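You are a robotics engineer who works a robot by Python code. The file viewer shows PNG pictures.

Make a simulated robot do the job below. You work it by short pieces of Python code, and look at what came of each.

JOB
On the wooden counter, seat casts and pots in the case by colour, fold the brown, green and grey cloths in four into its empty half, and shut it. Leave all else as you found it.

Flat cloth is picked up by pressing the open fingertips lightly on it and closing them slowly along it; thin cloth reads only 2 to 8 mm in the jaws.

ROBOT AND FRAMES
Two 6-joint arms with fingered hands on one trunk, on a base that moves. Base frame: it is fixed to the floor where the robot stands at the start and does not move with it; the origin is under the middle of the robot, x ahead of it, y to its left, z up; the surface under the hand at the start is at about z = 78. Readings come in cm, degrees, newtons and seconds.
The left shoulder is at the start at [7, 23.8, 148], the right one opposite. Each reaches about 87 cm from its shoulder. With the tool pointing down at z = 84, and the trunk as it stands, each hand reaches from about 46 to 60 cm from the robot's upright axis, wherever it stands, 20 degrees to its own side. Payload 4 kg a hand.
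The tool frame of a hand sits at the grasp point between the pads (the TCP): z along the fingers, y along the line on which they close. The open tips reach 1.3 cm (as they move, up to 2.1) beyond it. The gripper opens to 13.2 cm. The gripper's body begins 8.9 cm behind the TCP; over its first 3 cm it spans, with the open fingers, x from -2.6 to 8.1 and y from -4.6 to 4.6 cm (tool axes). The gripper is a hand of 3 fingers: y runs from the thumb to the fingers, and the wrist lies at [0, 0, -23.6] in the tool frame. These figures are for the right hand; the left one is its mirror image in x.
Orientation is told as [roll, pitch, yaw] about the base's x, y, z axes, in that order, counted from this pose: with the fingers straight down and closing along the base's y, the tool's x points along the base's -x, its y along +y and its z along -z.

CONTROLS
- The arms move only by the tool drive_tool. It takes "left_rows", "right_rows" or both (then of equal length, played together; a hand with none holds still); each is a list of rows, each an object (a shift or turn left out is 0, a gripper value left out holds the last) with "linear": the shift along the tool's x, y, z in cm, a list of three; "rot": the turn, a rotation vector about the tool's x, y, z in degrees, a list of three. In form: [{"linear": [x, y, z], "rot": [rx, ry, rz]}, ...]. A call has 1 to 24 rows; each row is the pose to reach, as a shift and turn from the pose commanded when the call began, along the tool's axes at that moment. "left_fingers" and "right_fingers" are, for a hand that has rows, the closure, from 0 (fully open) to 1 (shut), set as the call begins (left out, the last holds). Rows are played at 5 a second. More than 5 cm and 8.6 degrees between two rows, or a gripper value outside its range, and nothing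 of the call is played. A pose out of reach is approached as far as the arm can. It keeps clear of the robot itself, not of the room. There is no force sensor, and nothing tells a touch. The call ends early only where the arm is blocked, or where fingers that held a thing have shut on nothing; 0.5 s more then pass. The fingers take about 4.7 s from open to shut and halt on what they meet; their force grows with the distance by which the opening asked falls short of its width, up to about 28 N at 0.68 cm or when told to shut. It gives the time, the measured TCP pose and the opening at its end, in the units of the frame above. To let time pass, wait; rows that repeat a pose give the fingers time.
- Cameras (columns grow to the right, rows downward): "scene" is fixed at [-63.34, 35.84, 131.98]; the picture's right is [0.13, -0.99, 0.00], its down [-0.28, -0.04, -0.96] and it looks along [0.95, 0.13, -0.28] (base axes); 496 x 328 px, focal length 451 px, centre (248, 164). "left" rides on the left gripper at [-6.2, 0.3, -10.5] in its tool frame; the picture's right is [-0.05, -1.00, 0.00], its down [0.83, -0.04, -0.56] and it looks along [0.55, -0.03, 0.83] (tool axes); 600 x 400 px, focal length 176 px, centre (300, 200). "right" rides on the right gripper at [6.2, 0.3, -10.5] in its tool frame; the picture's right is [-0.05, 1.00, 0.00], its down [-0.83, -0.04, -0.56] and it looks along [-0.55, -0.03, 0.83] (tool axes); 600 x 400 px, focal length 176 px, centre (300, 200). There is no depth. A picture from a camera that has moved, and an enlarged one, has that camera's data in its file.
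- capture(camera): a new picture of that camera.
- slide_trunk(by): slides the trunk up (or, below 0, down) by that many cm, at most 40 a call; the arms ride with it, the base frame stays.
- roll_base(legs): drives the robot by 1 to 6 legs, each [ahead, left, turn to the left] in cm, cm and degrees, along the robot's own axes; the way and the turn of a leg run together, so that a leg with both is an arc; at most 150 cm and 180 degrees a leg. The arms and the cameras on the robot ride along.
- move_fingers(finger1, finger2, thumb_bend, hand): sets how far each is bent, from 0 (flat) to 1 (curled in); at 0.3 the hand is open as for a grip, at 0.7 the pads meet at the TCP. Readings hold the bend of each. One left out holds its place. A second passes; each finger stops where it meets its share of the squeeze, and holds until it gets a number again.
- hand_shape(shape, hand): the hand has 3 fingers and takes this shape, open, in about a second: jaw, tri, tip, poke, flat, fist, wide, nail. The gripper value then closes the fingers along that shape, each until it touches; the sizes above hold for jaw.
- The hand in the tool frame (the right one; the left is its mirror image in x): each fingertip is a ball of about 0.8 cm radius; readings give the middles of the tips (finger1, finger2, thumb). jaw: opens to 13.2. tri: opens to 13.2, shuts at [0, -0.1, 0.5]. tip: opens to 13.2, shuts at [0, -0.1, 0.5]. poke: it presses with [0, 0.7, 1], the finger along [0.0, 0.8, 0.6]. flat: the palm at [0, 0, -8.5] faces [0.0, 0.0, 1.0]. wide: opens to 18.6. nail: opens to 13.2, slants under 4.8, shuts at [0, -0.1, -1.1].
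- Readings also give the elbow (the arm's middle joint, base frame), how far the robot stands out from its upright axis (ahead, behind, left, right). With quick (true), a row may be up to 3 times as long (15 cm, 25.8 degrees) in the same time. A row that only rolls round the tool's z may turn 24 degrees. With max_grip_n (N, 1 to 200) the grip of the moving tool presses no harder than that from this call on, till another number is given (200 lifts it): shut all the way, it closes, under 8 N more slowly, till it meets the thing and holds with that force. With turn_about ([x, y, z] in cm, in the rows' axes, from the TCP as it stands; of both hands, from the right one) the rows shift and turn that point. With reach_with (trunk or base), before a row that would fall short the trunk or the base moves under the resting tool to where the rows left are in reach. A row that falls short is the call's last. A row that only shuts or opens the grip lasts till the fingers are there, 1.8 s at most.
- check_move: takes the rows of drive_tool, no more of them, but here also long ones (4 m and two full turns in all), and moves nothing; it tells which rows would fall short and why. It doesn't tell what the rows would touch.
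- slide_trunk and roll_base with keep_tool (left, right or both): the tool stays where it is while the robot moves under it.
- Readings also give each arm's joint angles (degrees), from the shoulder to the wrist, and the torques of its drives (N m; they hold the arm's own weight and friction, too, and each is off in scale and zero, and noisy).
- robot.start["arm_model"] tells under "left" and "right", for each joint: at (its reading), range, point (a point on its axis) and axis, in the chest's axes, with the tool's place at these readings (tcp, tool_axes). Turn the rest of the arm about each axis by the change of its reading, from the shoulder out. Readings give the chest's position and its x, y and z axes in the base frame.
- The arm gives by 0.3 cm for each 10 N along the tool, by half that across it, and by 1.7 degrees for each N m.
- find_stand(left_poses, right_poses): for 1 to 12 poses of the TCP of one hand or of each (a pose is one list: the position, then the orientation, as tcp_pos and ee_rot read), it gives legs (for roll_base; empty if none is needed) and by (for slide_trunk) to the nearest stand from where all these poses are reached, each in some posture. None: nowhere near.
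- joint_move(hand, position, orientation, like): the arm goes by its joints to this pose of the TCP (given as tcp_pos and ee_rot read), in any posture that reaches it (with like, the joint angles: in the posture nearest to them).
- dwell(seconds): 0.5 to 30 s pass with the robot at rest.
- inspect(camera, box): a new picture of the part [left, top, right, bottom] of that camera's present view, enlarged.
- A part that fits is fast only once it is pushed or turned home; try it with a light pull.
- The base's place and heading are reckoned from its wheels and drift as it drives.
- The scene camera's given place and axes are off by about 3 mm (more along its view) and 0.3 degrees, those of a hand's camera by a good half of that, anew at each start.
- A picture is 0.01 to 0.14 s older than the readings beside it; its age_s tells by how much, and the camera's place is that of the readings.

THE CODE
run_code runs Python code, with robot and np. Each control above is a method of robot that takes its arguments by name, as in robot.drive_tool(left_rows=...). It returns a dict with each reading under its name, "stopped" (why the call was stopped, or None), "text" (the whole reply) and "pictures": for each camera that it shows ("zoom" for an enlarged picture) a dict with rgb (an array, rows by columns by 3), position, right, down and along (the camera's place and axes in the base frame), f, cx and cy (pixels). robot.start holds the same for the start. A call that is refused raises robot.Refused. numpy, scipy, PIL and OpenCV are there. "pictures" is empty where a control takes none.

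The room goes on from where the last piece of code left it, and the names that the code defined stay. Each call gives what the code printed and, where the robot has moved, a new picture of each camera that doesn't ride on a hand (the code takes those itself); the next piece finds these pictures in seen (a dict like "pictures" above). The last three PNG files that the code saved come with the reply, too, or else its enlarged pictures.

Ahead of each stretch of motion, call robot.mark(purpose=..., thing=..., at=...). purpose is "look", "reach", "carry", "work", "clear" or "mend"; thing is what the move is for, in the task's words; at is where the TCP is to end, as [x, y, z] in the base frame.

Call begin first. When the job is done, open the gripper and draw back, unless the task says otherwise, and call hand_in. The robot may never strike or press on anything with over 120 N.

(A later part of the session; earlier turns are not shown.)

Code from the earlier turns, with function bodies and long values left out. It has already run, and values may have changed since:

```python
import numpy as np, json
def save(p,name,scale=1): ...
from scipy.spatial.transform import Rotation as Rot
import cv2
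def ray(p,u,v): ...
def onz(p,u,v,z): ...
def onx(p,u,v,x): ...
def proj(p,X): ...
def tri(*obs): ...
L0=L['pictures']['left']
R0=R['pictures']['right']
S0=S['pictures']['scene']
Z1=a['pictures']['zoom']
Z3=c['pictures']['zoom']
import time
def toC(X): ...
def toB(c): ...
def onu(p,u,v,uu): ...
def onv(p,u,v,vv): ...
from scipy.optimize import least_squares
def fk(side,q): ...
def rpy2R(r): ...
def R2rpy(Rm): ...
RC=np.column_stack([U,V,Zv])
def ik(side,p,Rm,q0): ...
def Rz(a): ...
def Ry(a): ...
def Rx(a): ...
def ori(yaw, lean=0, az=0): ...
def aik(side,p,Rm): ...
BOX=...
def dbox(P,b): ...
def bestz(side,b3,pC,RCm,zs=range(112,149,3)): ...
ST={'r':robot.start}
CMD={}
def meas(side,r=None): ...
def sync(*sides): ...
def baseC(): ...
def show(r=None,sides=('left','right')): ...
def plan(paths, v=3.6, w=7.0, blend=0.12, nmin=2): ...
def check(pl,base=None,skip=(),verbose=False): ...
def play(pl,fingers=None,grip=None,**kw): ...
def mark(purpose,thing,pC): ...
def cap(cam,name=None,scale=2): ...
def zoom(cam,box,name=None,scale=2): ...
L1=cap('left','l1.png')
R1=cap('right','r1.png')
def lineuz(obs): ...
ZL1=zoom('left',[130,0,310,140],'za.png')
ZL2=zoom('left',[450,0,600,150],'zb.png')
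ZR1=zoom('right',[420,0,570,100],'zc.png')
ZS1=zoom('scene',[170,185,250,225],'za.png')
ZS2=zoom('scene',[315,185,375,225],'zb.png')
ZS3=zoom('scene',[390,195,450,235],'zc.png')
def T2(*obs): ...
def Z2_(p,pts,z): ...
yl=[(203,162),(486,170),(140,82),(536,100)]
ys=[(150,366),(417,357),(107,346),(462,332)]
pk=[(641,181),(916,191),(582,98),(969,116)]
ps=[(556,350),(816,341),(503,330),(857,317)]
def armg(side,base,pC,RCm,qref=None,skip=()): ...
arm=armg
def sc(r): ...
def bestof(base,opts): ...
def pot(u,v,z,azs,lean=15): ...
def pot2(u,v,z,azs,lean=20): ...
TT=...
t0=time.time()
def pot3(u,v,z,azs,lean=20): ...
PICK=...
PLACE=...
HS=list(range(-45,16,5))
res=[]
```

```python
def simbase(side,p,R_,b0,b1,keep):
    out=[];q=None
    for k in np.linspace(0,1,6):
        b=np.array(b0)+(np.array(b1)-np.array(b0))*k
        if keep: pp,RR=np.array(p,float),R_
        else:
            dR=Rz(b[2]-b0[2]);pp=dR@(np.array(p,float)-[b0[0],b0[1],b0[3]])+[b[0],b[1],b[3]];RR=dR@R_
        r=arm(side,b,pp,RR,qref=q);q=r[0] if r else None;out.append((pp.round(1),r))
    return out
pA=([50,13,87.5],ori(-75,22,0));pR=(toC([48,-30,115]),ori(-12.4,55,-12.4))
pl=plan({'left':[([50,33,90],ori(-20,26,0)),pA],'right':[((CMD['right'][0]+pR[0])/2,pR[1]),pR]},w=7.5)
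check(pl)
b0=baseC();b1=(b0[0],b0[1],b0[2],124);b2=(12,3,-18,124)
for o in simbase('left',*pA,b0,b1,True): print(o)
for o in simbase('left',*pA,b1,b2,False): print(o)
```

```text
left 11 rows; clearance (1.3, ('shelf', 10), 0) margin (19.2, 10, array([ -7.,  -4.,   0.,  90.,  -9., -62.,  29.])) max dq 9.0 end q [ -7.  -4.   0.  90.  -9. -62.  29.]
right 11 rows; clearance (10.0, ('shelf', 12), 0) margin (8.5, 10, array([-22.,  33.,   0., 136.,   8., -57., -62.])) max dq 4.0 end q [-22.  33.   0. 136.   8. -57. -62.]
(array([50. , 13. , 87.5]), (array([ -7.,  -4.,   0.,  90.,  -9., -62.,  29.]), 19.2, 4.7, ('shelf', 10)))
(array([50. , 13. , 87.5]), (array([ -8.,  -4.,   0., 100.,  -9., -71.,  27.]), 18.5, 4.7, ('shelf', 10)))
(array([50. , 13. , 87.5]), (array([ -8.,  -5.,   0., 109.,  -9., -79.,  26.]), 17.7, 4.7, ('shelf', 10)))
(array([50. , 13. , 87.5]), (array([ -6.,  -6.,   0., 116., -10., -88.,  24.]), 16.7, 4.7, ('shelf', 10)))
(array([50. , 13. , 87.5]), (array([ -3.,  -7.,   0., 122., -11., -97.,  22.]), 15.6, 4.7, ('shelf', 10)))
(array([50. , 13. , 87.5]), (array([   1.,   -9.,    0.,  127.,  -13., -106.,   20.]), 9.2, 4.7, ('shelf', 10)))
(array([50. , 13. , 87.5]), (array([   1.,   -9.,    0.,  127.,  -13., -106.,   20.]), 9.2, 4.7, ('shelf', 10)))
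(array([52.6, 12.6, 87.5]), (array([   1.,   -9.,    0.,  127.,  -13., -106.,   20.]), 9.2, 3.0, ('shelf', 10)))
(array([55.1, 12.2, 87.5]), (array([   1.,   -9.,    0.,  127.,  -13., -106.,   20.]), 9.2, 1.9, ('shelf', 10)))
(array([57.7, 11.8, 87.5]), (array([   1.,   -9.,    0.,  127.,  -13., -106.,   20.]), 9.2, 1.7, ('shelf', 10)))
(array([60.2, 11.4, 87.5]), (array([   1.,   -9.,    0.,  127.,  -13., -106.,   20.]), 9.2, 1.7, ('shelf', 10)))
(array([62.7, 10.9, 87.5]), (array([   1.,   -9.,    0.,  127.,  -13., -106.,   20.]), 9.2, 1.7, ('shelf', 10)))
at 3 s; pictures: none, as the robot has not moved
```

```python
pA=([50,13,87.2],ori(-75,24,0))
pl=plan({'left':[([50,33,90],ori(-20,26,0)),pA],'right':[((CMD['right'][0]+pR[0])/2,pR[1]),pR]},w=7.5)
mark('reach','pink cast',[76.7,8.4,81])
r=play(pl,fingers={'left':0.33});show()
if not r['stopped']:
    L2=cap('left','l2.png')
    ST['r']=robot.slide_trunk(by=-24,keep_tool='left');show();sync()
    print(ST['r']['left_fingertips'],ST['r']['left_bend'])
    zoom('scene',[220,40,420,240],'za.png')
```

```text
t 6.5 stopped None base [  0.1  -0.1 -12.3 147.9]
  left [49.81 13.02 87.31] z [ 0.41  0.   -0.91] y [0.88 0.26 0.39] w 8.62 q [-8.1, -4.0, 0.0, 91.0, -9.8, -59.4, 29.1] err [-0.19  0.02  0.11]
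  right [ 40.23 -39.65 115.07] z [ 0.8  -0.18 -0.58] y [0.22 0.98 0.  ] w 13.2 q [-22.5, 33.4, 0.0, 136.0, 8.2, -56.8, -61.7] err [-0.2  -0.05  0.07]
t 10.6 stopped None base [  0.1  -0.1 -12.3 123.9]
  left [49.86 12.99 87.4 ] z [ 0.41  0.   -0.91] y [0.88 0.26 0.39] w 8.62 q [-0.6, -9.5, 0.0, 128.5, -14.1, -103.2, 18.9] err [-0.14 -0.01  0.2 ]
  right [ 40.21 -39.69  91.16] z [ 0.8  -0.18 -0.58] y [0.22 0.98 0.  ] w 13.2 q [-22.6, 33.7, 0.0, 136.1, 8.2, -56.9, -61.3] err [ -0.22  -0.08 -23.84]
[[-1.16, 5.06, 0.61], [1.26, 5.04, 0.57], [-0.05, -5.29, 0.37]] [0.44, 0.44, 0.45]
at 11 s; pictures: scene, l2.png, za.png
```

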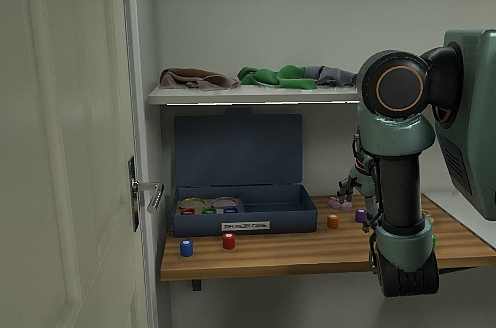

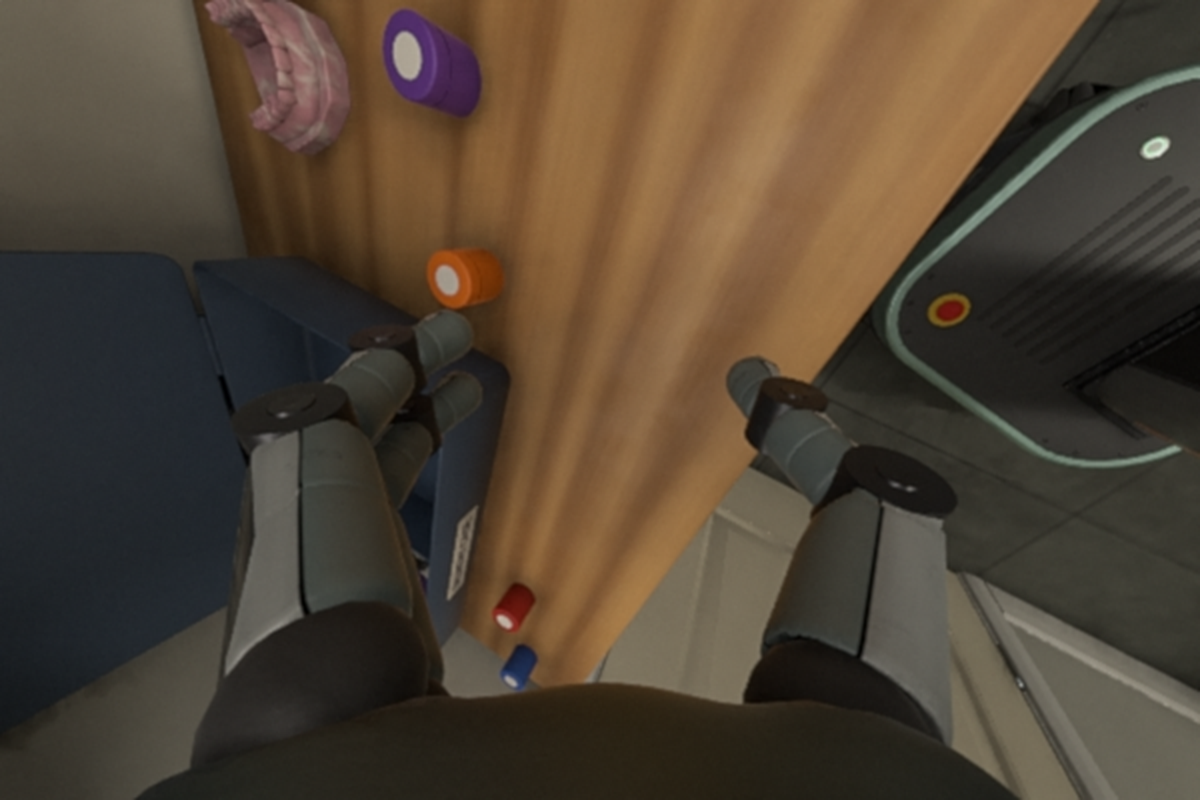

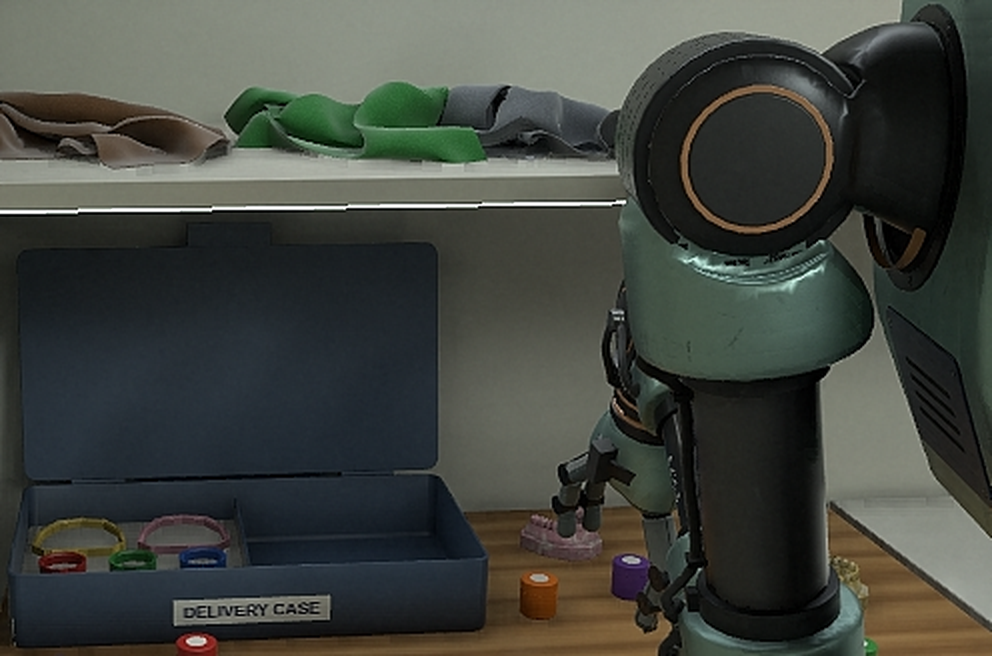

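```python
POT={'blue':[48.9,55.7,81.5],'red':[51.8,45.1,81.5],'green':[47,-6.4,81.5],'orange':[61.7,14.8,81.5],'purple':[64.9,5.6,81.5],'black':[77.2,-16.8,81.5]}
def disc(p,XC,rad=1.25,dbg=False):
    X=toB(XC);c=proj(p,X);dep=(X-p['position'])@p['along']
    if dep<2: return None
    rr=int(max(5,p['f']*rad/dep*1.8));im=p['rgb'].astype(float);H,W=im.shape[:2]
    if not(3<c[0]<W-3 and 3<c[1]<H-3): return None
    x0,y0=max(0,int(c[0])-rr),max(0,int(c[1])-rr);w=im[y0:int(c[1])+rr+1,x0:int(c[0])+rr+1]
    m=w.min(axis=2);sat=(w.max(axis=2)-m)/(w.max(axis=2)+1)
    s=m*(sat<0.3)
    th=s.max()*0.72
    n,lab,st,ce=cv2.connectedComponentsWithStats((s>th).astype(np.uint8))
    if n<2: return None
    k=1+np.argmin(np.linalg.norm(ce[1:]+[x0,y0]-c,axis=1)+1000*(st[1:,4]<4))
    mk=cv2.dilate((lab==k).astype(np.uint8),np.ones((3,3)))>0
    lo=np.percentile(m[cv2.dilate(mk.astype(np.uint8),np.ones((3,3)))>0],15);hi=np.percentile(m[lab==k],60)
    wt=np.clip((m-lo)/(hi-lo+1e-6),0,1)*mk;yy,xx=np.mgrid[:m.shape[0],:m.shape[1]]
    return np.array([(wt*xx).sum()/wt.sum()+x0+.5,(wt*yy).sum()/wt.sum()+y0+.5]),float(wt.sum())
L2b=cap('left');R2=cap('right','r2.png');ZC0=zoom('scene',[150,50,370,110],'zb.png')
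OBS=[]
def addobs(cam,p,names,tag):
    for n in names:
        d=disc(p,POT[n])
        if d: OBS.append((cam,p,n,d[0]));print(tag,n,d[0],round(d[1]),'pred',proj(p,toB(POT[n])))
addobs('left',L0,['blue','red'],'L0');addobs('left',L1,['red','green'],'L1');addobs('left',ZL2,['orange','purple'],'ZL2')
addobs('left',L2,['orange','purple','red','blue'],'L2');addobs('left',L2b,['orange','purple','red','blue'],'L2b')
addobs('right',R0,['green','orange','purple'],'R0');addobs('right',R1,['black'],'R1')
addobs('scene',Z1,['blue','red'],'Z1');addobs('scene',Z3,['green','orange','purple','black'],'Z3')
```

```text
L0 blue [154.65  79.  ] 170 pred [156.25  78.51]
L0 red [223.93  28.53] 229 pred [225.35  29.26]
L1 red [255.6  184.21] 105 pred [257.18 183.87]
L1 green [583.89 222.07] 88 pred [586.69 222.17]
ZL2 orange [248.18 316.77] 734 pred [256.24 316.98]
ZL2 purple [431.44 257.05] 811 pred [439.62 257.53]
L2 orange [223.7  140.17] 130 pred [223.44 136.2 ]
L2 purple [203.67  27.81] 274 pred [202.77  20.41]
L2 red [252.29 310.86] 34 pred [252.04 309.75]
L2 blue [255.24 340.77] 26 pred [255.05 339.15]
L2b orange [224.45 140.17] 132 pred [224.51 136.28]
L2b purple [204.64  28.3 ] 269 pred [204.27  20.95]
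L2b red [252.65 310.47] 33 pred [252.51 309.27]
L2b blue [255.76 340.47] 27 pred [255.42 338.6 ]
R0 green [455.53 141.79] 70 pred [454.74 141.05]
R0 orange [553.41 183.78] 48 pred [553.06 183.37]
R0 purple [497.95 205.51] 39 pred [497.3  205.32]
R1 black [401.77  92.53] 29 pred [401.4   90.82]
Z1 blue [ 65.76 264.45] 145 pred [ 61.3 261.4]
Z1 red [197.49 243.04] 131 pred [191.81 240.9 ]
Z3 green [406.82 220.19] 175 pred [402.63 219.13]
Z3 orange [ 64.75 150.55] 127 pred [ 61.49 148.88]
Z3 purple [164.08 131.37] 117 pred [160.81 129.88]
Z3 black [358.05  68.81] 85 pred [357.73  70.2 ]
at 11 s; pictures: r2.png, zb.png
```

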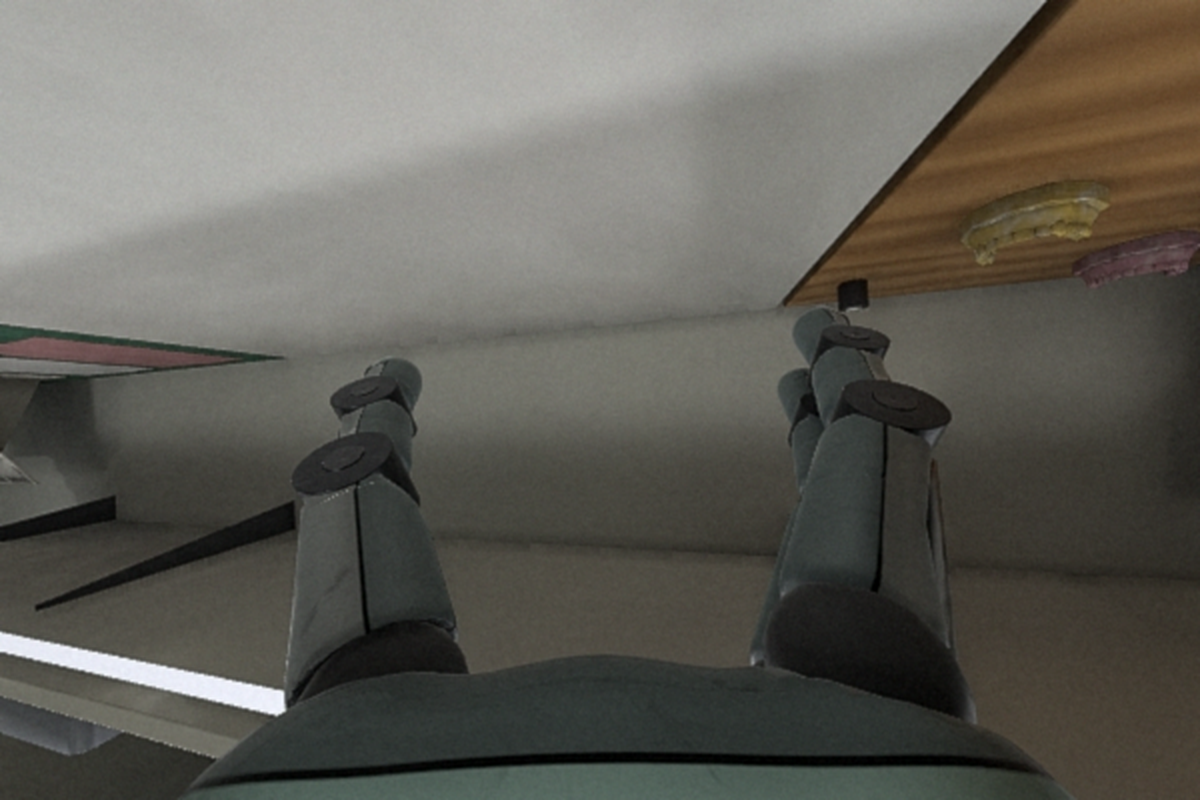

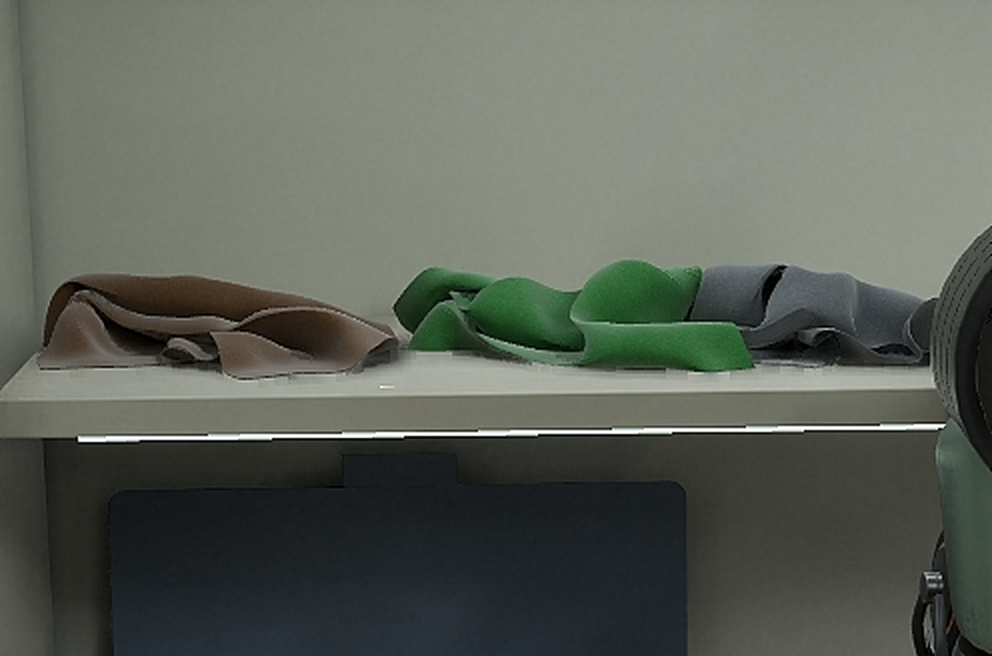

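```python
CAL={'left':np.zeros(6),'right':np.zeros(6),'scene':np.zeros(6)}
def fix(p,cam,c=None):
    c=CAL[cam] if c is None else c
    A=np.column_stack([p['right'],p['down'],p['along']]);uu,_,vt=np.linalg.svd(A);A=uu@vt
    A2=A@Rot.from_rotvec(np.radians(c[:3])).as_matrix()
    q=dict(p);q['position']=np.array(p['position'])+A@c[3:];q['right'],q['down'],q['along']=A2.T;return q
O2=list(OBS)
PT0={k:np.array(v,float) for k,v in POT.items()}
for i,(a_,b_) in enumerate(zip(yl+pk,ys+ps)):
    n='s%d'%i;PT0[n]=T2((ZL1,*a_),(ZS1,*b_))[0];O2+=[('left',ZL1,n,np.array(a_)/2),('scene',ZS1,n,np.array(b_)/2)]
for n,ob in {'pm1':[('right',ZR1,1003,490),('scene',ZS2,280,198)],'pm2':[('right',ZR1,730,590),('scene',ZS2,473,156)],'pb1':[('left',ZL2,670,251),('scene',ZS2,457,426),('right',ZR1,1050,255)],'pb2':[('left',ZL2,745,246),('scene',ZS2,555,418)],'FL':[('left',L0,329,273),('scene',S0,483*2/3,812*2/3)]}.items():
    if n=='pb1': ob=ob[:2]
    PT0[n]=T2(*[o[1:] for o in ob])[0];O2+=[(o[0],o[1],n,np.array(o[2:])/2) for o in ob]
names=list(PT0);cams=['left','right','scene']
def resid(x,full=False):
    C={c:x[6*i:6*i+6] for i,c in enumerate(cams)};P={n:x[18+3*i:21+3*i] for i,n in enumerate(names)};r=[]
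    for cam,p,n,uv in O2:
        q=fix(p,cam,C[cam]);X=toB(P[n]);dep=(X-q['position'])@q['along']
        sig=np.hypot(0.06*p['f']/dep,p['f']*np.radians(.12 if cam!='scene' else .01))+(0.3 if n in POT else 1.0)
        r+=list((proj(q,X)-uv)/sig)
    for c in cams:
        s_=(.3,.3) if c=='scene' else (.2,.18)
        r+=list(C[c][:3]/s_[0])+list(C[c][3:]/s_[1])
    zs=np.array([P[n][2] for n in POT]);r+=list((zs-zs.mean())/.02)
    zs=np.array([P['s%d'%i][2] for i in range(8)]);r+=list((zs-zs.mean())/.02)
    zs=np.array([P[n][2] for n in ('pb1','pb2','FL')]);r+=list((zs-zs.mean())/.05)+[(zs.mean()-78)/.3]
    return np.array(r)
x0=np.r_[np.zeros(18),np.concatenate([PT0[n] for n in names])]
sol=least_squares(resid,x0);x=sol.x
for i,c in enumerate(cams): CAL[c]=x[6*i:6*i+6];print(c,CAL[c])
PT={n:x[18+3*i:21+3*i] for i,n in enumerate(names)}
for n in names: print(n,PT[n])
print(np.round(sol.fun[:2*len(O2)],1),sol.cost)
```

```text
left [ 0.08  0.07 -0.08 -0.12 -0.08  0.19]
right [ 0.04  0.07  0.    0.09 -0.07 -0.02]
scene [ 0.03 -0.26  0.13 -0.17  0.02 -0.02]
blue [48.84 56.08 81.32]
red [51.86 45.38 81.32]
green [47.16 -5.95 81.32]
orange [61.84 15.31 81.32]
purple [65.05  6.13 81.32]
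black [ 78.02 -16.26  81.32]
s0 [71.26 58.39 81.56]
s1 [71.34 52.1  81.56]
s2 [72.75 59.55 81.56]
s3 [72.75 50.98 81.56]
s4 [71.27 48.72 81.56]
s5 [71.3  42.52 81.56]
s6 [72.82 49.98 81.56]
s7 [72.81 41.39 81.56]
pm1 [77.49 11.59 81.06]
pm2 [79.52  7.19 81.03]
pb1 [73.11  9.18 78.05]
pb2 [73.33  7.17 78.06]
FL [41.61 61.64 78.04]
[-0.2  0.4 -0.1  0.4  0.3 -0.2  0.5  0.   0.2 -0.1 -0.1  0.1 -0.2  0.1 -0.3 -0.1 -0.3 -0.1  0.1 -0.3  0.1  0.1  0.2 -0.1 -0.2 -0.2 -0.2 -0.6  0.  -0.2 -0.1
 -0.4  0.1 -0.3  0.2  0.   0.   0.2 -0.1  0.2 -0.2  0.1 -0.1  0.  -0.2 -0.1  0.1 -0.2 -0.2  0.1  0.1 -0.1  0.4  0.1 -0.4 -0.4  0.2  0.1 -0.2 -0.5 -0.1  0.
  0.1 -0.  -0.  -0.1  0.1  0.3  0.4 -0.1 -0.4  0.3 -0.2  0.   0.2 -0.1  0.  -0.1 -0.   0.2  0.1  0.3  0.1  0.2  0.1  0.2  0.   0.1 -0.   0.   0.  -0.  -0.7
 -0.3  0.5 -0.1 -0.3  0.4  0.3 -0.6] 5.000938765571628
at 11 s; pictures: none, as the robot has not moved
```

```python
RAW=dict(ZL1=ZL1,ZL2=ZL2,ZR1=ZR1,ZS1=ZS1,ZS2=ZS2,ZS3=ZS3,L1=L1,L2b=L2b,R2=R2,ZC0=ZC0,Z1=Z1,Z3=Z3,R1=R1,S0=S0,Zsa=Zsa,Zsb=Zsb)
for n,c in dict(ZL1='left',ZL2='left',L1='left',L2b='left',ZR1='right',R1='right',R2='right',ZS1='scene',ZS2='scene',ZS3='scene',ZC0='scene',Z1='scene',Z3='scene',S0='scene',Zsa='scene',Zsb='scene').items(): globals()[n]=fix(RAW[n],c)
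def cap(cam,name=None,scale=2):
    p=fix(robot.capture(camera=cam)['pictures'][cam],cam)
    if name: save(p,name,scale)
    return p
def zoom(cam,box,name=None,scale=2):
    p=fix(robot.inspect(camera=cam,box=[int(x) for x in box])['pictures']['zoom'],cam)
    if name: save(p,name,scale)
    return p
print('yellow ring',Z2_(ZS1,[(150,366),(107,346),(133,293),(193,254),(297,239),(386,246),(443,279),(462,332),(417,357)],81.56))
print('floor',T2((ZL1,229,187),(ZS1,150,392)),T2((ZL1,919,213),(ZS1,816,367)),T2((ZL1,650,204),(ZS1,556,377)))
print('ring tops',T2((ZL1,289,312),(ZS1,222,399)),T2((ZL1,570,322),(ZS1,488,390)),T2((ZL1,845,332),(ZS1,752,381)))
print('pink base S',Z2_(ZS2,[(208,358),(330,403),(457,426),(555,418),(613,387)],78))
print('pink base L',Z2_(ZL2,[(570,85),(607,190),(670,251),(745,246)],78))
print('pink base R',Z2_(ZR1,[(1095,288),(1050,255),(930,287),(812,352),(708,443),(660,530)],78))
print('yel base S',Z2_(ZS3,[(263,452),(303,485),(462,521),(638,528),(712,503)],78))
print('yel molars',T2((ZR1,560,90),(ZS3,375,301)),T2((ZR1,258,312),(ZS3,464,218)))
print('wall',Z2_(ZL1,[(205,742),(170,390),(133,20)],80.8),'front rim',Z2_(ZL1,[(300,745),(900,762)],84.2))
print('rim z',T2((ZL1,60,730),(Z1,44,360)),T2((ZL2,378,732),(Z1,938,330)))
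print('shelf',lineuz([(R1,780/2,548/2),(R1,1199/2,559/2),(R1,450/2,541/2),(Zsa,40.5,205),(Zsa,490,201),(Zsb,100,212),(Zsb,490,206)]))
ZL3=zoom('left',[80,0,260,120],'za.png');ZR3=zoom('right',[460,70,600,160],'zb.png')
```

```text
yellow ring [[71.22 58.4  81.56]
 [72.6  59.51 81.56]
 [76.07 59.1  81.56]
 [78.65 57.77 81.56]
 [79.48 55.19 81.56]
 [78.78 52.93 81.56]
 [76.34 51.48 81.56]
 [72.75 50.99 81.56]
 [71.23 52.05 81.56]]
floor (array([71.31, 58.41, 80.83]), [0.04, 0.04]) (array([71.23, 42.53, 80.96]), [0.05, 0.05]) (array([71.23, 48.75, 80.93]), [0.01, 0.01])
ring tops (array([68.16, 56.53, 81.9 ]), [0.0, 0.0]) (array([68.21, 50.33, 81.87]), [0.02, 0.02]) (array([68.21, 44.13, 81.88]), [0.01, 0.01])
pink base S [[77.01 12.99 78.  ]
 [74.55 11.24 78.  ]
 [73.22  9.15 78.  ]
 [73.44  7.19 78.  ]
 [74.86  5.63 78.  ]]
pink base L [[77.07 12.78 78.  ]
 [74.58 11.24 78.  ]
 [73.14  9.13 78.  ]
 [73.34  7.01 78.  ]]
pink base R [[74.65 11.5  78.  ]
 [73.23  9.41 78.  ]
 [73.37  7.22 78.  ]
 [74.67  5.87 78.  ]
 [77.22  5.5  78.  ]
 [80.48  6.67 78.  ]]
yel base S [[ 62.97  -6.71  78.  ]
 [ 61.53  -6.82  78.  ]
 [ 59.82  -8.94  78.  ]
 [ 59.28 -11.85  78.  ]
 [ 60.17 -13.62  78.  ]]
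yel molars (array([62.18, -8.07, 81.21]), [0.03, 0.03]) (array([ 65.78, -11.36,  81.15]), [0.02, 0.02])
wall [[59.12 60.22 80.8 ]
 [67.03 60.2  80.8 ]
 [74.53 60.18 80.8 ]] front rim [[58.44 55.53 84.2 ]
 [58.47 42.55 84.2 ]]
rim z (array([58.49, 60.15, 84.73]), [0.01, 0.01]) (array([58.51, 21.03, 84.76]), [0.09, 0.09])
shelf (array([ 48.41, 117.91]), array([ 0.03,  0.01, -0.04, -0.07,  0.04,  0.03,  0.01]))
at 11 s; pictures: za.png, zb.png
```

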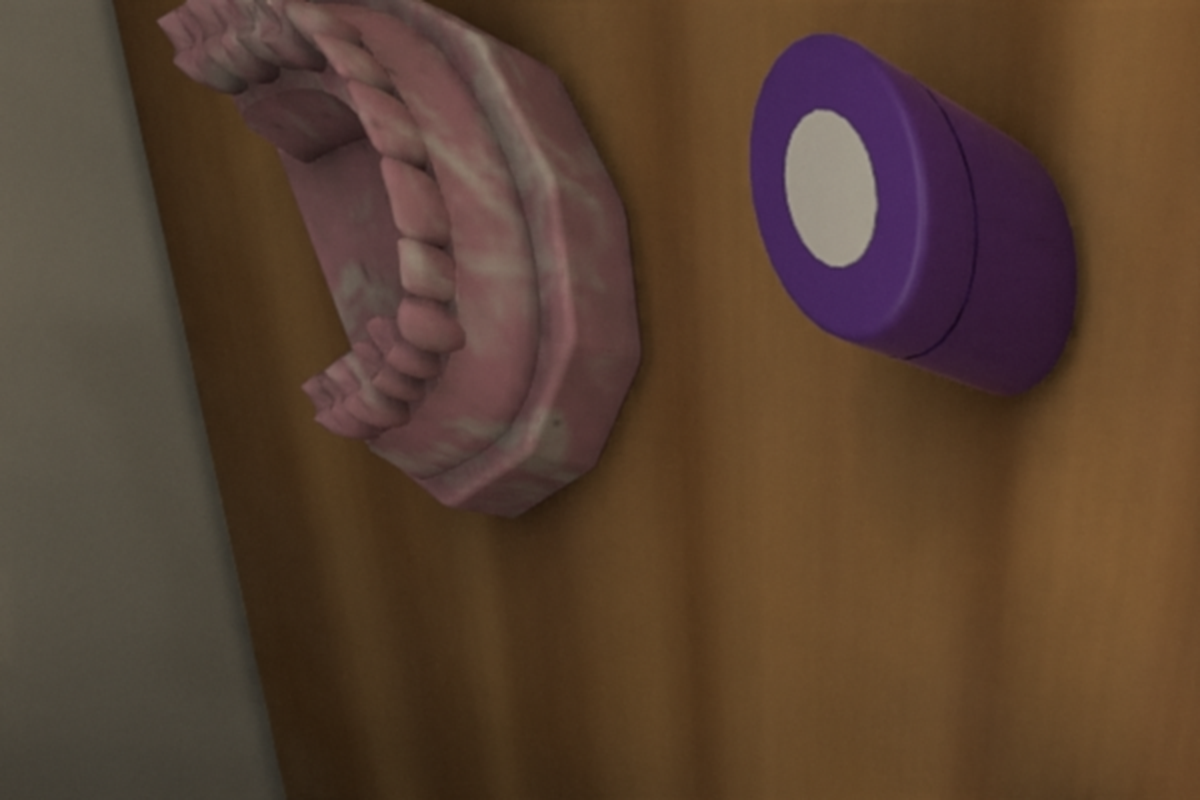

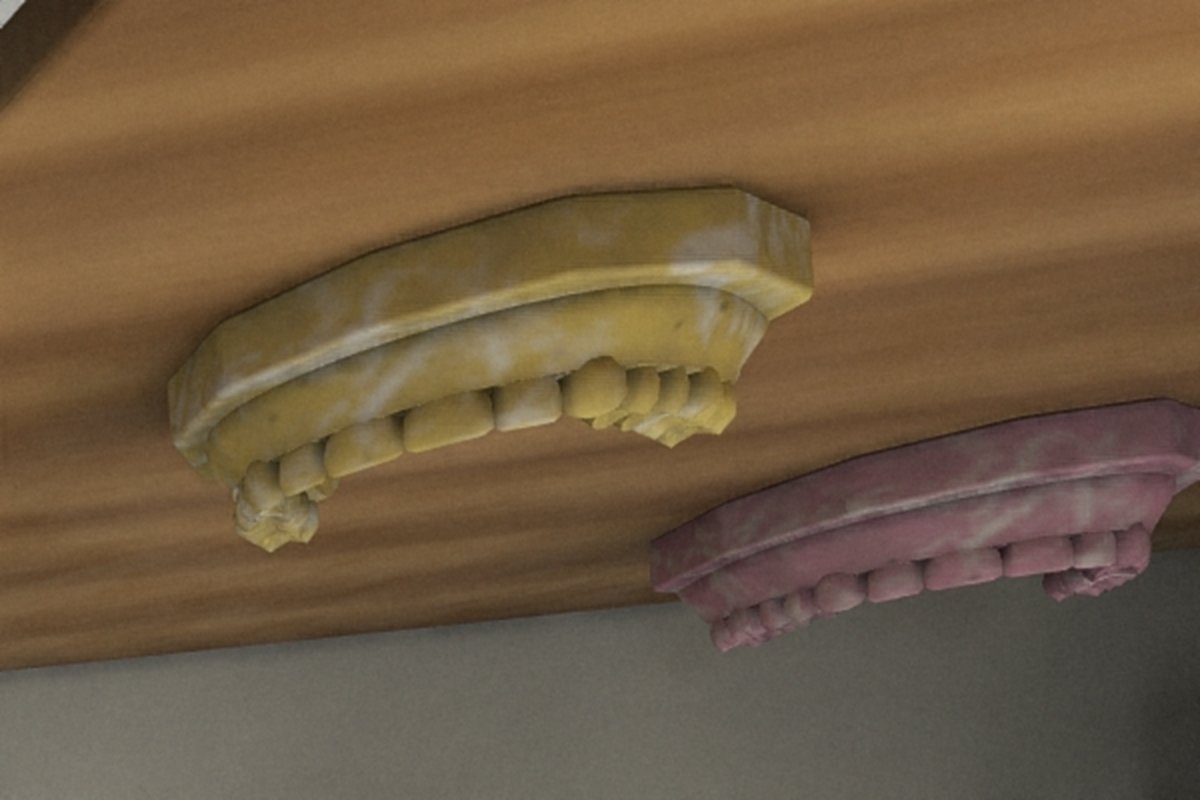

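```python
def toolcam(side):
    # camera dict in the tool frame
    p=cap(side);t,Rm=meas(side);q=dict(p)
    q['position']=Rm.T@(toC(p['position'])-t)
    for k in ('right','down','along'): q[k]=Rm.T@toC(p[k])
    return q
TCL=toolcam('left');TCR=toolcam('right');print(TCL['position'],TCL['right'],TCL['down'],TCL['along'])
for n,pts,xx in (('open f',[(341,341),(291,411)],-2.15),('8.6 f',[(383,336),(292,407)],-2.15),('open t',[(848,397),(873,472)],-1.0),('8.6 t',[(797,393),(903,483)],-1.0)):
    print(n,[onx(TCL,u/2,v/2,xx) for u,v in pts])
for t in ST['r']['left_fingertips']: print(t,proj(TCL,t)*2)
zoom('left',[100,130,280,250],'za.png');zoom('left',[330,160,510,280],'zb.png');zoom('scene',[320,150,390,230],'zc.png')
```

```text
[ -5.94   0.37 -10.26] [-0.05 -1.    0.  ] [ 0.83 -0.04 -0.55] [ 0.55 -0.03  0.83]
open f [array([-2.15,  6.33, -2.54]), array([-2.15,  5.49, -5.33])]
8.6 f [array([-2.15,  5.55, -2.15]), array([-2.15,  5.56, -5.22])]
open t [array([-1.  , -6.7 , -2.14]), array([-1.  , -5.49, -5.05])]
8.6 t [array([-1.  , -5.32, -2.05]), array([-1.  , -5.92, -5.33])]
[-1.16, 5.06, 0.61] [449.92 330.9 ]
[1.26, 5.04, 0.57] [462.22 393.69]
[-0.05, -5.29, 0.37] [754.17 378.53]
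at 11 s; pictures: za.png, zb.png, zc.png
```

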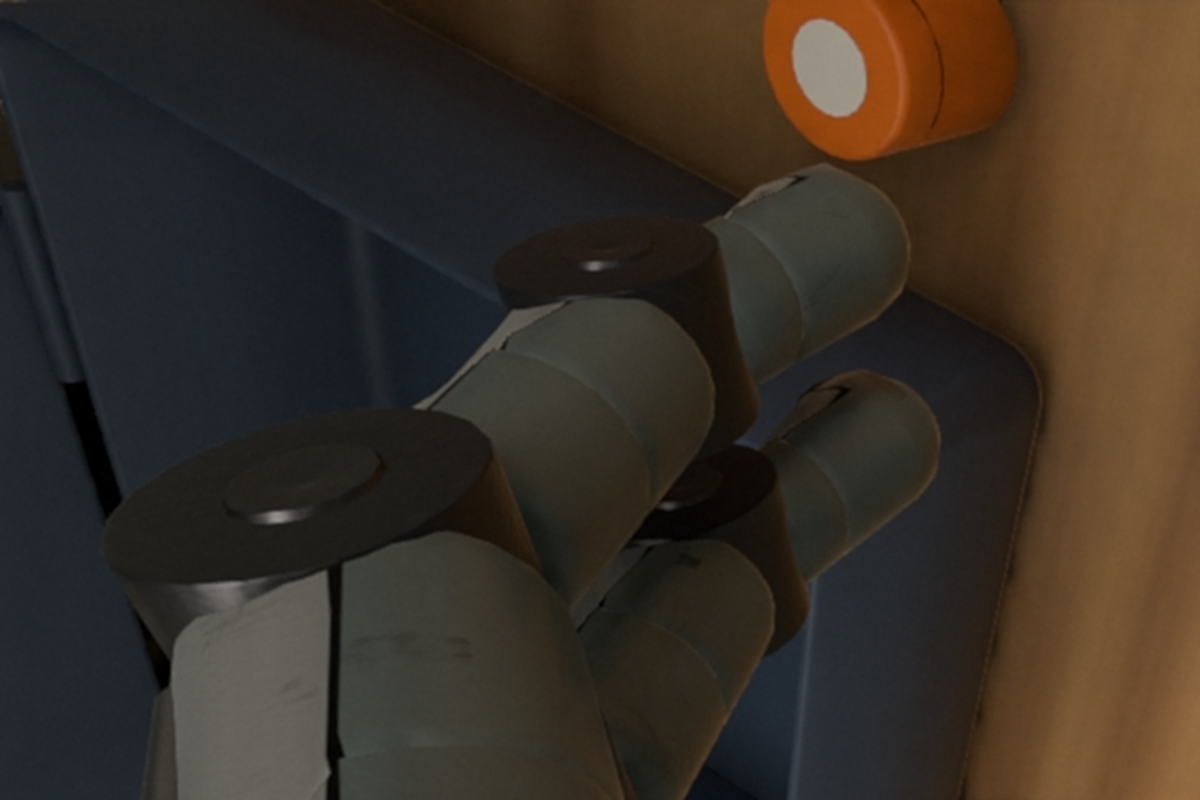

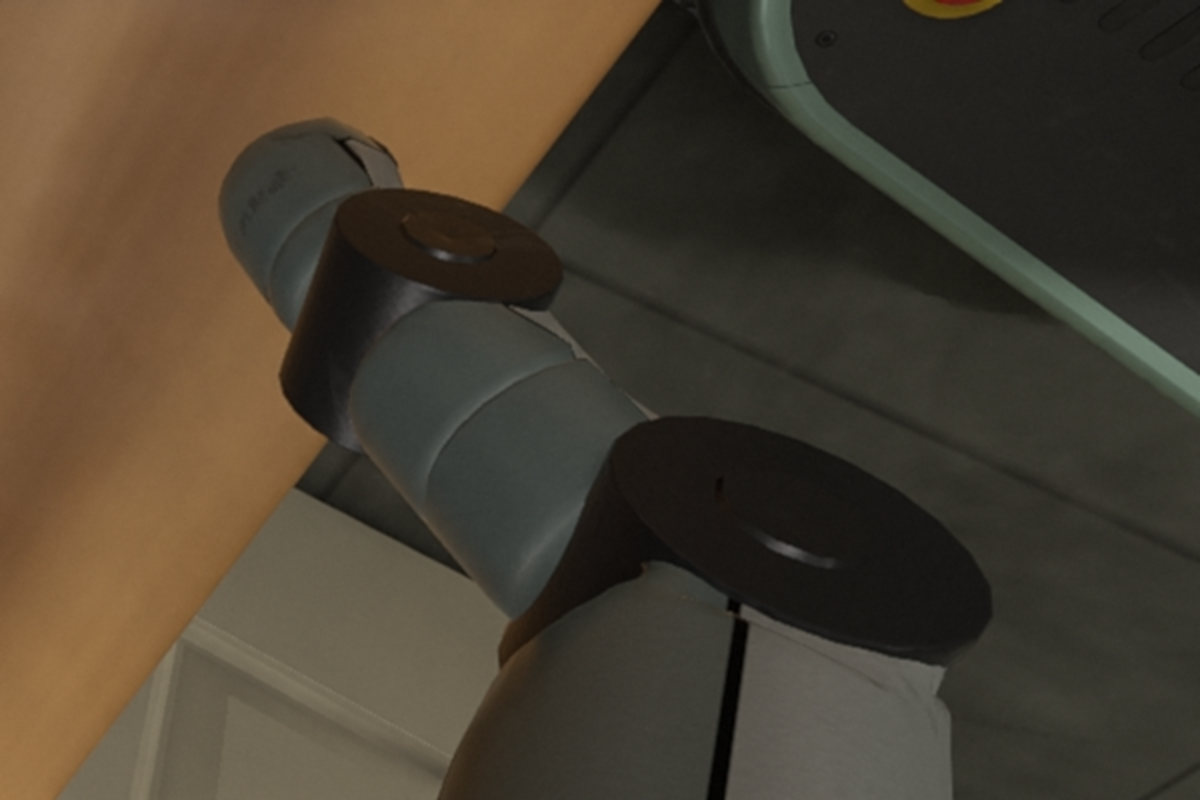

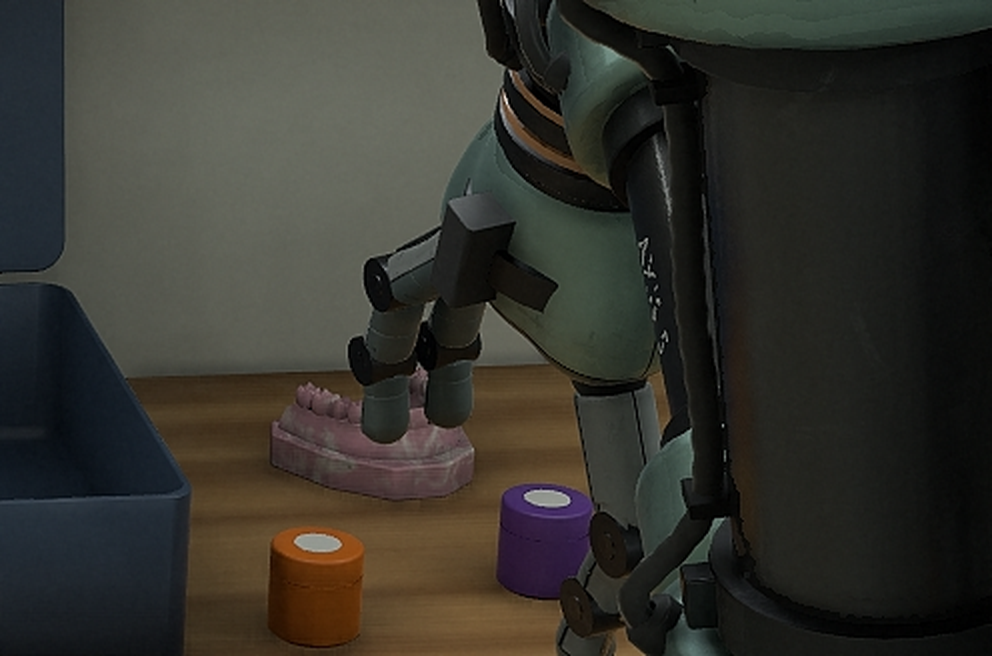

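```python
BOX['shelf']=([48.3,-150,115.7],[88,62.3,118.0]);BOX['case']=([58.4,20.8,78],[80.8,60.6,84.8])
def cast_pose(apex,axis,z=80.8,back=4.6,lean=12):
    # axis: azimuth from the apex to the rear
    a_=np.radians(axis);return np.array([apex[0]+back*np.cos(a_),apex[1]+back*np.sin(a_),z]),ori(axis-180,lean,axis-180)
gp,gR=cast_pose([73.37,7.15],24.5);sp_,sR=cast_pose([78.82,45.65],180,z=83.7)
print(gp,sp_)
def carry_path(gp,gR,sp_,sR,via):
    return [(gp+[0,0,3],gR),([gp[0]-4,gp[1],86.3],ori(-80,8,-40)),via,([sp_[0],sp_[1]-3,89.2],ori(0,32,0)),(sp_+[0,0,2.6],sR)]
save_CMD=dict(CMD)
for hd in (-15,-17,-19):
    b=(12,3,hd,124);print(hd)
    for p,R_ in [(gp+[0,0,4.5],gR),(gp,gR)]+carry_path(gp,gR,sp_,sR,([71,13,89.2],ori(-15,32,0)))+[(sp_,sR)]: print('  ',np.array(p),arm('left',b,p,R_))
```

```text
[77.56  9.06 80.8 ] [74.22 45.65 83.7 ]
-15
   [77.56  9.06 85.3 ] (array([  52.,    2.,    0.,   46.,    9., -108.,  -50.]), 7.3, -0.1, ('shelf', 3))
   [77.56  9.06 80.8 ] (array([ 53.,   2.,   0.,  37.,   9., -99., -52.]), 15.3, -0.2, ('shelf', 3))
   [77.56  9.06 83.8 ] (array([  52.,    2.,    0.,   44.,    9., -105.,  -51.]), 9.9, -0.0, ('shelf', 3))
   [73.56  9.06 86.3 ] (array([  30.,   -1.,    0.,   87.,    3., -110.,   26.]), 5.0, 1.4, ('shelf', 10))
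   [71.  13.  89.2] (array([ 10.,  -5.,   0., 117., -13., -95.,  85.]), 17.6, 1.8, ('shelf', 10))
   [74.22 42.65 89.2 ] None
   [74.22 45.65 86.3 ] (array([ 11.,  56.,   0.,  83.,  53., -85.,  99.]), 29.7, 1.7, ('shelf', 10))
   [74.22 45.65 83.7 ] (array([ 11.,  54.,   0.,  80.,  51., -83.,  97.]), 32.0, 1.8, ('lid', 13))
-17
   [77.56  9.06 85.3 ] (array([  50.,    5.,    0.,   50.,   11., -110.,  -50.]), 5.5, 0.4, ('bwall', 10))
   [77.56  9.06 80.8 ] (array([  49.,    5.,    0.,   43.,   11., -102.,  -51.]), 13.3, 0.4, ('bwall', 10))
   [77.56  9.06 83.8 ] (array([  49.,    5.,    0.,   48.,   11., -107.,  -50.]), 7.9, 0.4, ('bwall', 10))
   [73.56  9.06 86.3 ] (array([  29.,    2.,    0.,   89.,    6., -111.,   28.]), 4.3, 1.4, ('shelf', 10))
   [71.  13.  89.2] (array([  8.,  -1.,   0., 118., -10., -96.,  88.]), 19.4, 1.8, ('shelf', 10))
   [74.22 42.65 89.2 ] None
   [74.22 45.65 86.3 ] (array([  5.,  62.,   0.,  84.,  60., -81., 102.]), 34.4, 1.2, ('shelf', 6))
   [74.22 45.65 83.7 ] (array([  5.,  59.,   0.,  82.,  56., -79., 100.]), 35.9, 1.8, ('lid', 13))
-19
   [77.56  9.06 85.3 ] (array([  47.,    7.,    0.,   54.,   13., -111.,  -49.]), 3.9, 0.4, ('bwall', 10))
   [77.56  9.06 80.8 ] (array([  47.,    7.,    0.,   47.,   13., -104.,  -50.]), 11.4, 0.4, ('bwall', 10))
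   [77.56  9.06 83.8 ] (array([  47.,    7.,    0.,   52.,   13., -109.,  -49.]), 6.2, 0.4, ('bwall', 10))
   [73.56  9.06 86.3 ] (array([  27.,    6.,    0.,   92.,    9., -111.,   30.]), 3.7, 1.4, ('shelf', 10))
   [71.  13.  89.2] (array([  7.,   3.,   0., 120.,  -7., -97.,  92.]), 18.5, 1.8, ('shelf', 10))
   [74.22 42.65 89.2 ] None
   [74.22 45.65 86.3 ] (array([ -3.,  70.,   0.,  85.,  67., -74., 105.]), 41.2, -0.8, ('shelf', 6))
   [74.22 45.65 83.7 ] (array([ -1.,  65.,   0.,  83.,  63., -74., 103.]), 41.2, 1.3, ('shelf', 5))
at 11 s; pictures: none, as the robot has not moved
```

```python
print('divider',toC(onv(ZS1,877/2,167/2,40.3)),T2((ZL1,1015,300),(ZS1,905,297)))
def cast_pose2(apex,axis,z=80.8,back=4.5):
    a_=np.radians(axis);return np.array([apex[0]+back*np.cos(a_),apex[1]+back*np.sin(a_),z]),ori(axis)
gp,gR=cast_pose2([73.37,7.15],24.5);sp_,sR=cast_pose2([78.82,45.65],-180,z=83.7)
PATH=[(gp+[0,0,2.5],gR),([75,9,86.2],ori(-80,12,0)),([73,13,90],ori(-178,36,0)),([73,26.5,90],ori(-180,36,0)),([74.2,35,87.0],ori(-180,15,0)),(sp_+[0,0,2.6],sR)]
for b in ((12,3,-14,124),(12,3,-17,124),(13,3,-15,124),(14,3,-15,124)):
    print(b)
    for p,R_ in [(gp+[0,0,4.2],gR),(gp,gR)]+PATH+[(sp_,sR)]: print('  ',np.array(p),arm('left',b,p,R_))
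```

```text
divider [81.95 40.3  82.11] (array([67.74, 40.39, 84.04]), [0.17, 0.17])
(12, 3, -14, 124)
   [77.46  9.02 85.  ] (array([  43.,   -2.,    0.,   63.,   -2., -106.,  130.]), 9.0, 1.8, ('bwall', 13))
   [77.46  9.02 80.8 ] (array([ 42.,  -2.,   0.,  57.,  -2., -99., 130.]), 15.7, 1.8, ('bwall', 13))
   [77.46  9.02 83.3 ] (array([  43.,   -2.,    0.,   61.,   -2., -103.,  130.]), 11.7, 1.8, ('bwall', 13))
   [75.   9.  86.2] (array([  30.,   -6.,    0.,   86.,   -9., -105.,   23.]), 10.3, 1.8, ('shelf', 10))
   [73 13 90] (array([ 11.,  -7.,   0., 114., -14., -90., -79.]), 16.3, 2.0, ('shelf', 10))
   [73.  26.5 90. ] (array([  3.,  32.,   0., 118.,  19., -85., -63.]), 26.1, 2.0, ('shelf', 10))
   [74.2 35.  87. ] (array([ 15.,  41.,   0.,  95.,  37., -95., -73.]), 20.0, 1.3, ('shelf', 10))
   [74.32 45.65 86.3 ] (array([  29.,   45.,    0.,   67.,   39., -102.,  -92.]), 12.8, 1.2, ('shelf', 10))
   [74.32 45.65 83.7 ] (array([ 28.,  43.,   0.,  65.,  37., -99., -93.]), 16.2, 3.1, ('lid', 10))
(12, 3, -17, 124)
   [77.46  9.02 85.  ] (array([  41.,    2.,    0.,   67.,    1., -108.,  131.]), 7.0, 1.8, ('bwall', 13))
   [77.46  9.02 80.8 ] (array([  39.,    1.,    0.,   62.,    1., -101.,  131.]), 13.6, 1.8, ('bwall', 13))
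   [77.46  9.02 83.3 ] (array([  40.,    2.,    0.,   65.,    1., -105.,  131.]), 9.6, 1.8, ('bwall', 13))
   [75.   9.  86.2] (array([  28.,   -1.,    0.,   90.,   -5., -106.,   26.]), 8.7, 1.8, ('shelf', 10))
   [73 13 90] (array([  9.,  -1.,   0., 117., -11., -91., -75.]), 22.2, 2.0, ('shelf', 10))
   [73.  26.5 90. ] (array([ -2.,  42.,   0., 120.,  24., -81., -54.]), 24.0, 2.0, ('shelf', 10))
   [74.2 35.  87. ] (array([  9.,  49.,   0.,  98.,  45., -90., -68.]), 24.7, 1.3, ('shelf', 10))
   [74.32 45.65 86.3 ] (array([  23.,   51.,    0.,   70.,   47., -100.,  -89.]), 15.3, 1.2, ('shelf', 10))
   [74.32 45.65 83.7 ] (array([ 22.,  49.,   0.,  67.,  45., -97., -90.]), 18.3, 3.1, ('lid', 10))
(13, 3, -15, 124)
   [77.46  9.02 85.  ] (array([  40.,   -1.,    0.,   68.,   -1., -108.,  130.]), 6.8, 1.8, ('bwall', 13))
   [77.46  9.02 80.8 ] (array([  39.,   -1.,    0.,   63.,   -1., -102.,  130.]), 13.4, 1.8, ('bwall', 13))
   [77.46  9.02 83.3 ] (array([  40.,   -1.,    0.,   66.,   -1., -106.,  130.]), 9.4, 1.8, ('bwall', 13))
   [75.   9.  86.2] (array([  28.,   -5.,    0.,   90.,   -8., -106.,   24.]), 8.8, 1.8, ('shelf', 10))
   [73 13 90] (array([  9.,  -6.,   0., 117., -14., -90., -78.]), 17.2, 2.0, ('shelf', 10))
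   [73.  26.5 90. ] (array([ -0.,  37.,   0., 121.,  21., -84., -59.]), 23.4, 2.0, ('shelf', 10))
   [74.2 35.  87. ] (array([ 11.,  45.,   0.,  98.,  41., -93., -70.]), 22.0, 1.3, ('shelf', 10))
   [74.32 45.65 86.3 ] (array([  24.,   48.,    0.,   72.,   44., -101.,  -89.]), 13.7, 1.2, ('shelf', 10))
   [74.32 45.65 83.7 ] (array([ 23.,  47.,   0.,  69.,  42., -98., -90.]), 16.8, 3.1, ('lid', 10))
(14, 3, -15, 124)
   [77.46  9.02 85.  ] (array([  38.,   -2.,    0.,   71.,   -1., -110.,  130.]), 5.4, 1.8, ('bwall', 13))
   [77.46  9.02 80.8 ] (array([  37.,   -2.,    0.,   66.,   -1., -103.,  130.]), 11.9, 1.8, ('bwall', 13))
   [77.46  9.02 83.3 ] (array([  38.,   -2.,    0.,   69.,   -1., -107.,  130.]), 8.0, 1.8, ('bwall', 13))
   [75.   9.  86.2] (array([  26.,   -6.,    0.,   93.,   -9., -107.,   23.]), 7.9, 1.8, ('shelf', 10))
   [73 13 90] (array([  7.,  -7.,   0., 119., -15., -91., -79.]), 16.2, 2.0, ('shelf', 10))
   [73.  26.5 90. ] (array([ -2.,  38.,   0., 123.,  21., -83., -57.]), 21.4, 2.0, ('shelf', 10))
   [74.2 35.  87. ] (array([  9.,  47.,   0., 101.,  43., -92., -68.]), 22.8, 1.3, ('shelf', 10))
   [74.32 45.65 86.3 ] (array([  21.,   50.,    0.,   75.,   47., -101.,  -87.]), 14.1, 1.2, ('shelf', 10))
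   [74.32 45.65 83.7 ] (array([ 20.,  48.,   0.,  72.,  45., -98., -88.]), 17.1, 3.1, ('lid', 10))
at 11 s; pictures: none, as the robot has not moved
```

```python
ODO=np.zeros(3)  # true = Rz(dth)(told-c0)+c0+(du,dv)
C0=np.array([65.,30,0])
def odo(X): return Rz(ODO[2])@(np.array(X,float)-C0)+C0+[ODO[0],ODO[1],0]
def meas(side,r=None):
    r=r or ST['r'];return odo(toC(r[side+'_tcp_pos'])),Rz(ODO[2])@RC.T@rpy2R(r[side+'_ee_rot'])
def baseC():
    r=ST['r'];c=odo(toC(r['chest position']));ax=r['chest axes'][0]
    return (c[0],c[1],np.degrees(np.arctan2(ax[1],ax[0]))-12.4+ODO[2],c[2])
def fixo(p,cam):
    q=fix(p,cam);q['cam']=cam;q['raw']=p
    if cam!='scene':
        q['position']=toB(odo(toC(q['position'])))
        for k in ('right','down','along'): q[k]=Rz(ODO[2])@q[k]
    return q
def refix(p): return fixo(p['raw'],p['cam'])
def cap(cam,name=None,scale=2):
    p=fixo(robot.capture(camera=cam)['pictures'][cam],cam)
    if name: save(p,name,scale)
    return p
def zoom(cam,box,name=None,scale=2):
    p=fixo(robot.inspect(camera=cam,box=[int(x) for x in box])['pictures']['zoom'],cam)
    if name: save(p,name,scale)
    return p
def roll(u,v,h,keep=None):
    b=baseC();t=h-b[2];d=Rz(-b[2]-t/2)@np.array([u-b[0],v-b[1],0])
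    if abs(t)>.1: d=d*np.radians(t/2)/np.sin(np.radians(t/2))
    kw={'keep_tool':keep} if keep else {}
    r=robot.roll_base(legs=[[round(float(d[0]),2),round(float(d[1]),2),round(float(t),2)]],**kw);ST['r']=r;sync()
    if r['stopped']: print('STOPPED',r['text'])
    return r
mark('reach','pink cast',gp)
r=roll(12.5,3,-14);show()
pl=plan({'left':[([70,10,86.5],ori(-20,12,0)),(gp+[0,0,4.6],gR)]},w=8)
if not r['stopped'] and check(pl):
    r=play(pl,fingers={'left':0.36});show()
    La=cap('left','l1.png');zoom('scene',[300,90,420,230],'za.png')
```

```text
t 12.5 stopped None base [ 12.2   3.  -14.  123.9]
  left [62.27 14.71 87.35] z [ 0.41 -0.01 -0.91] y [0.89 0.23 0.39] w 8.62 q [-0.7, -9.5, 0.0, 128.4, -14.1, -103.1, 18.9] err [0. 0. 0.]
  right [ 51.12 -37.68  91.13] z [ 0.79 -0.2  -0.58] y [0.24 0.97 0.  ] w 13.2 q [-22.6, 33.7, 0.0, 136.1, 8.2, -56.8, -61.4] err [0. 0. 0.]
left 14 rows; clearance (1.5, ('shelf', 10), 5) margin (4.7, 8, array([  26.,   -7.,    0.,   93.,  -10., -110.,   93.])) max dq 9.0 end q [  43.   -2.    0.   64.   -2. -107.  130.]
t 13.2 stopped None base [ 12.2   3.  -14.  123.9]
  left [62.75 14.4  87.34] z [ 0.4  -0.   -0.92] y [0.88 0.28 0.38] w 8.6 q [0.7, -10.1, 0.0, 126.9, -15.1, -103.5, 21.8] err [-14.72   5.39   1.94]
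  right [ 51.1  -37.68  91.15] z [ 0.79 -0.2  -0.58] y [0.24 0.97 0.  ] w 13.2 q [-22.6, 33.8, 0.0, 136.1, 8.3, -56.8, -61.3] err [-0.02 -0.01  0.02]
at 13 s; pictures: scene, l1.png, za.png
```

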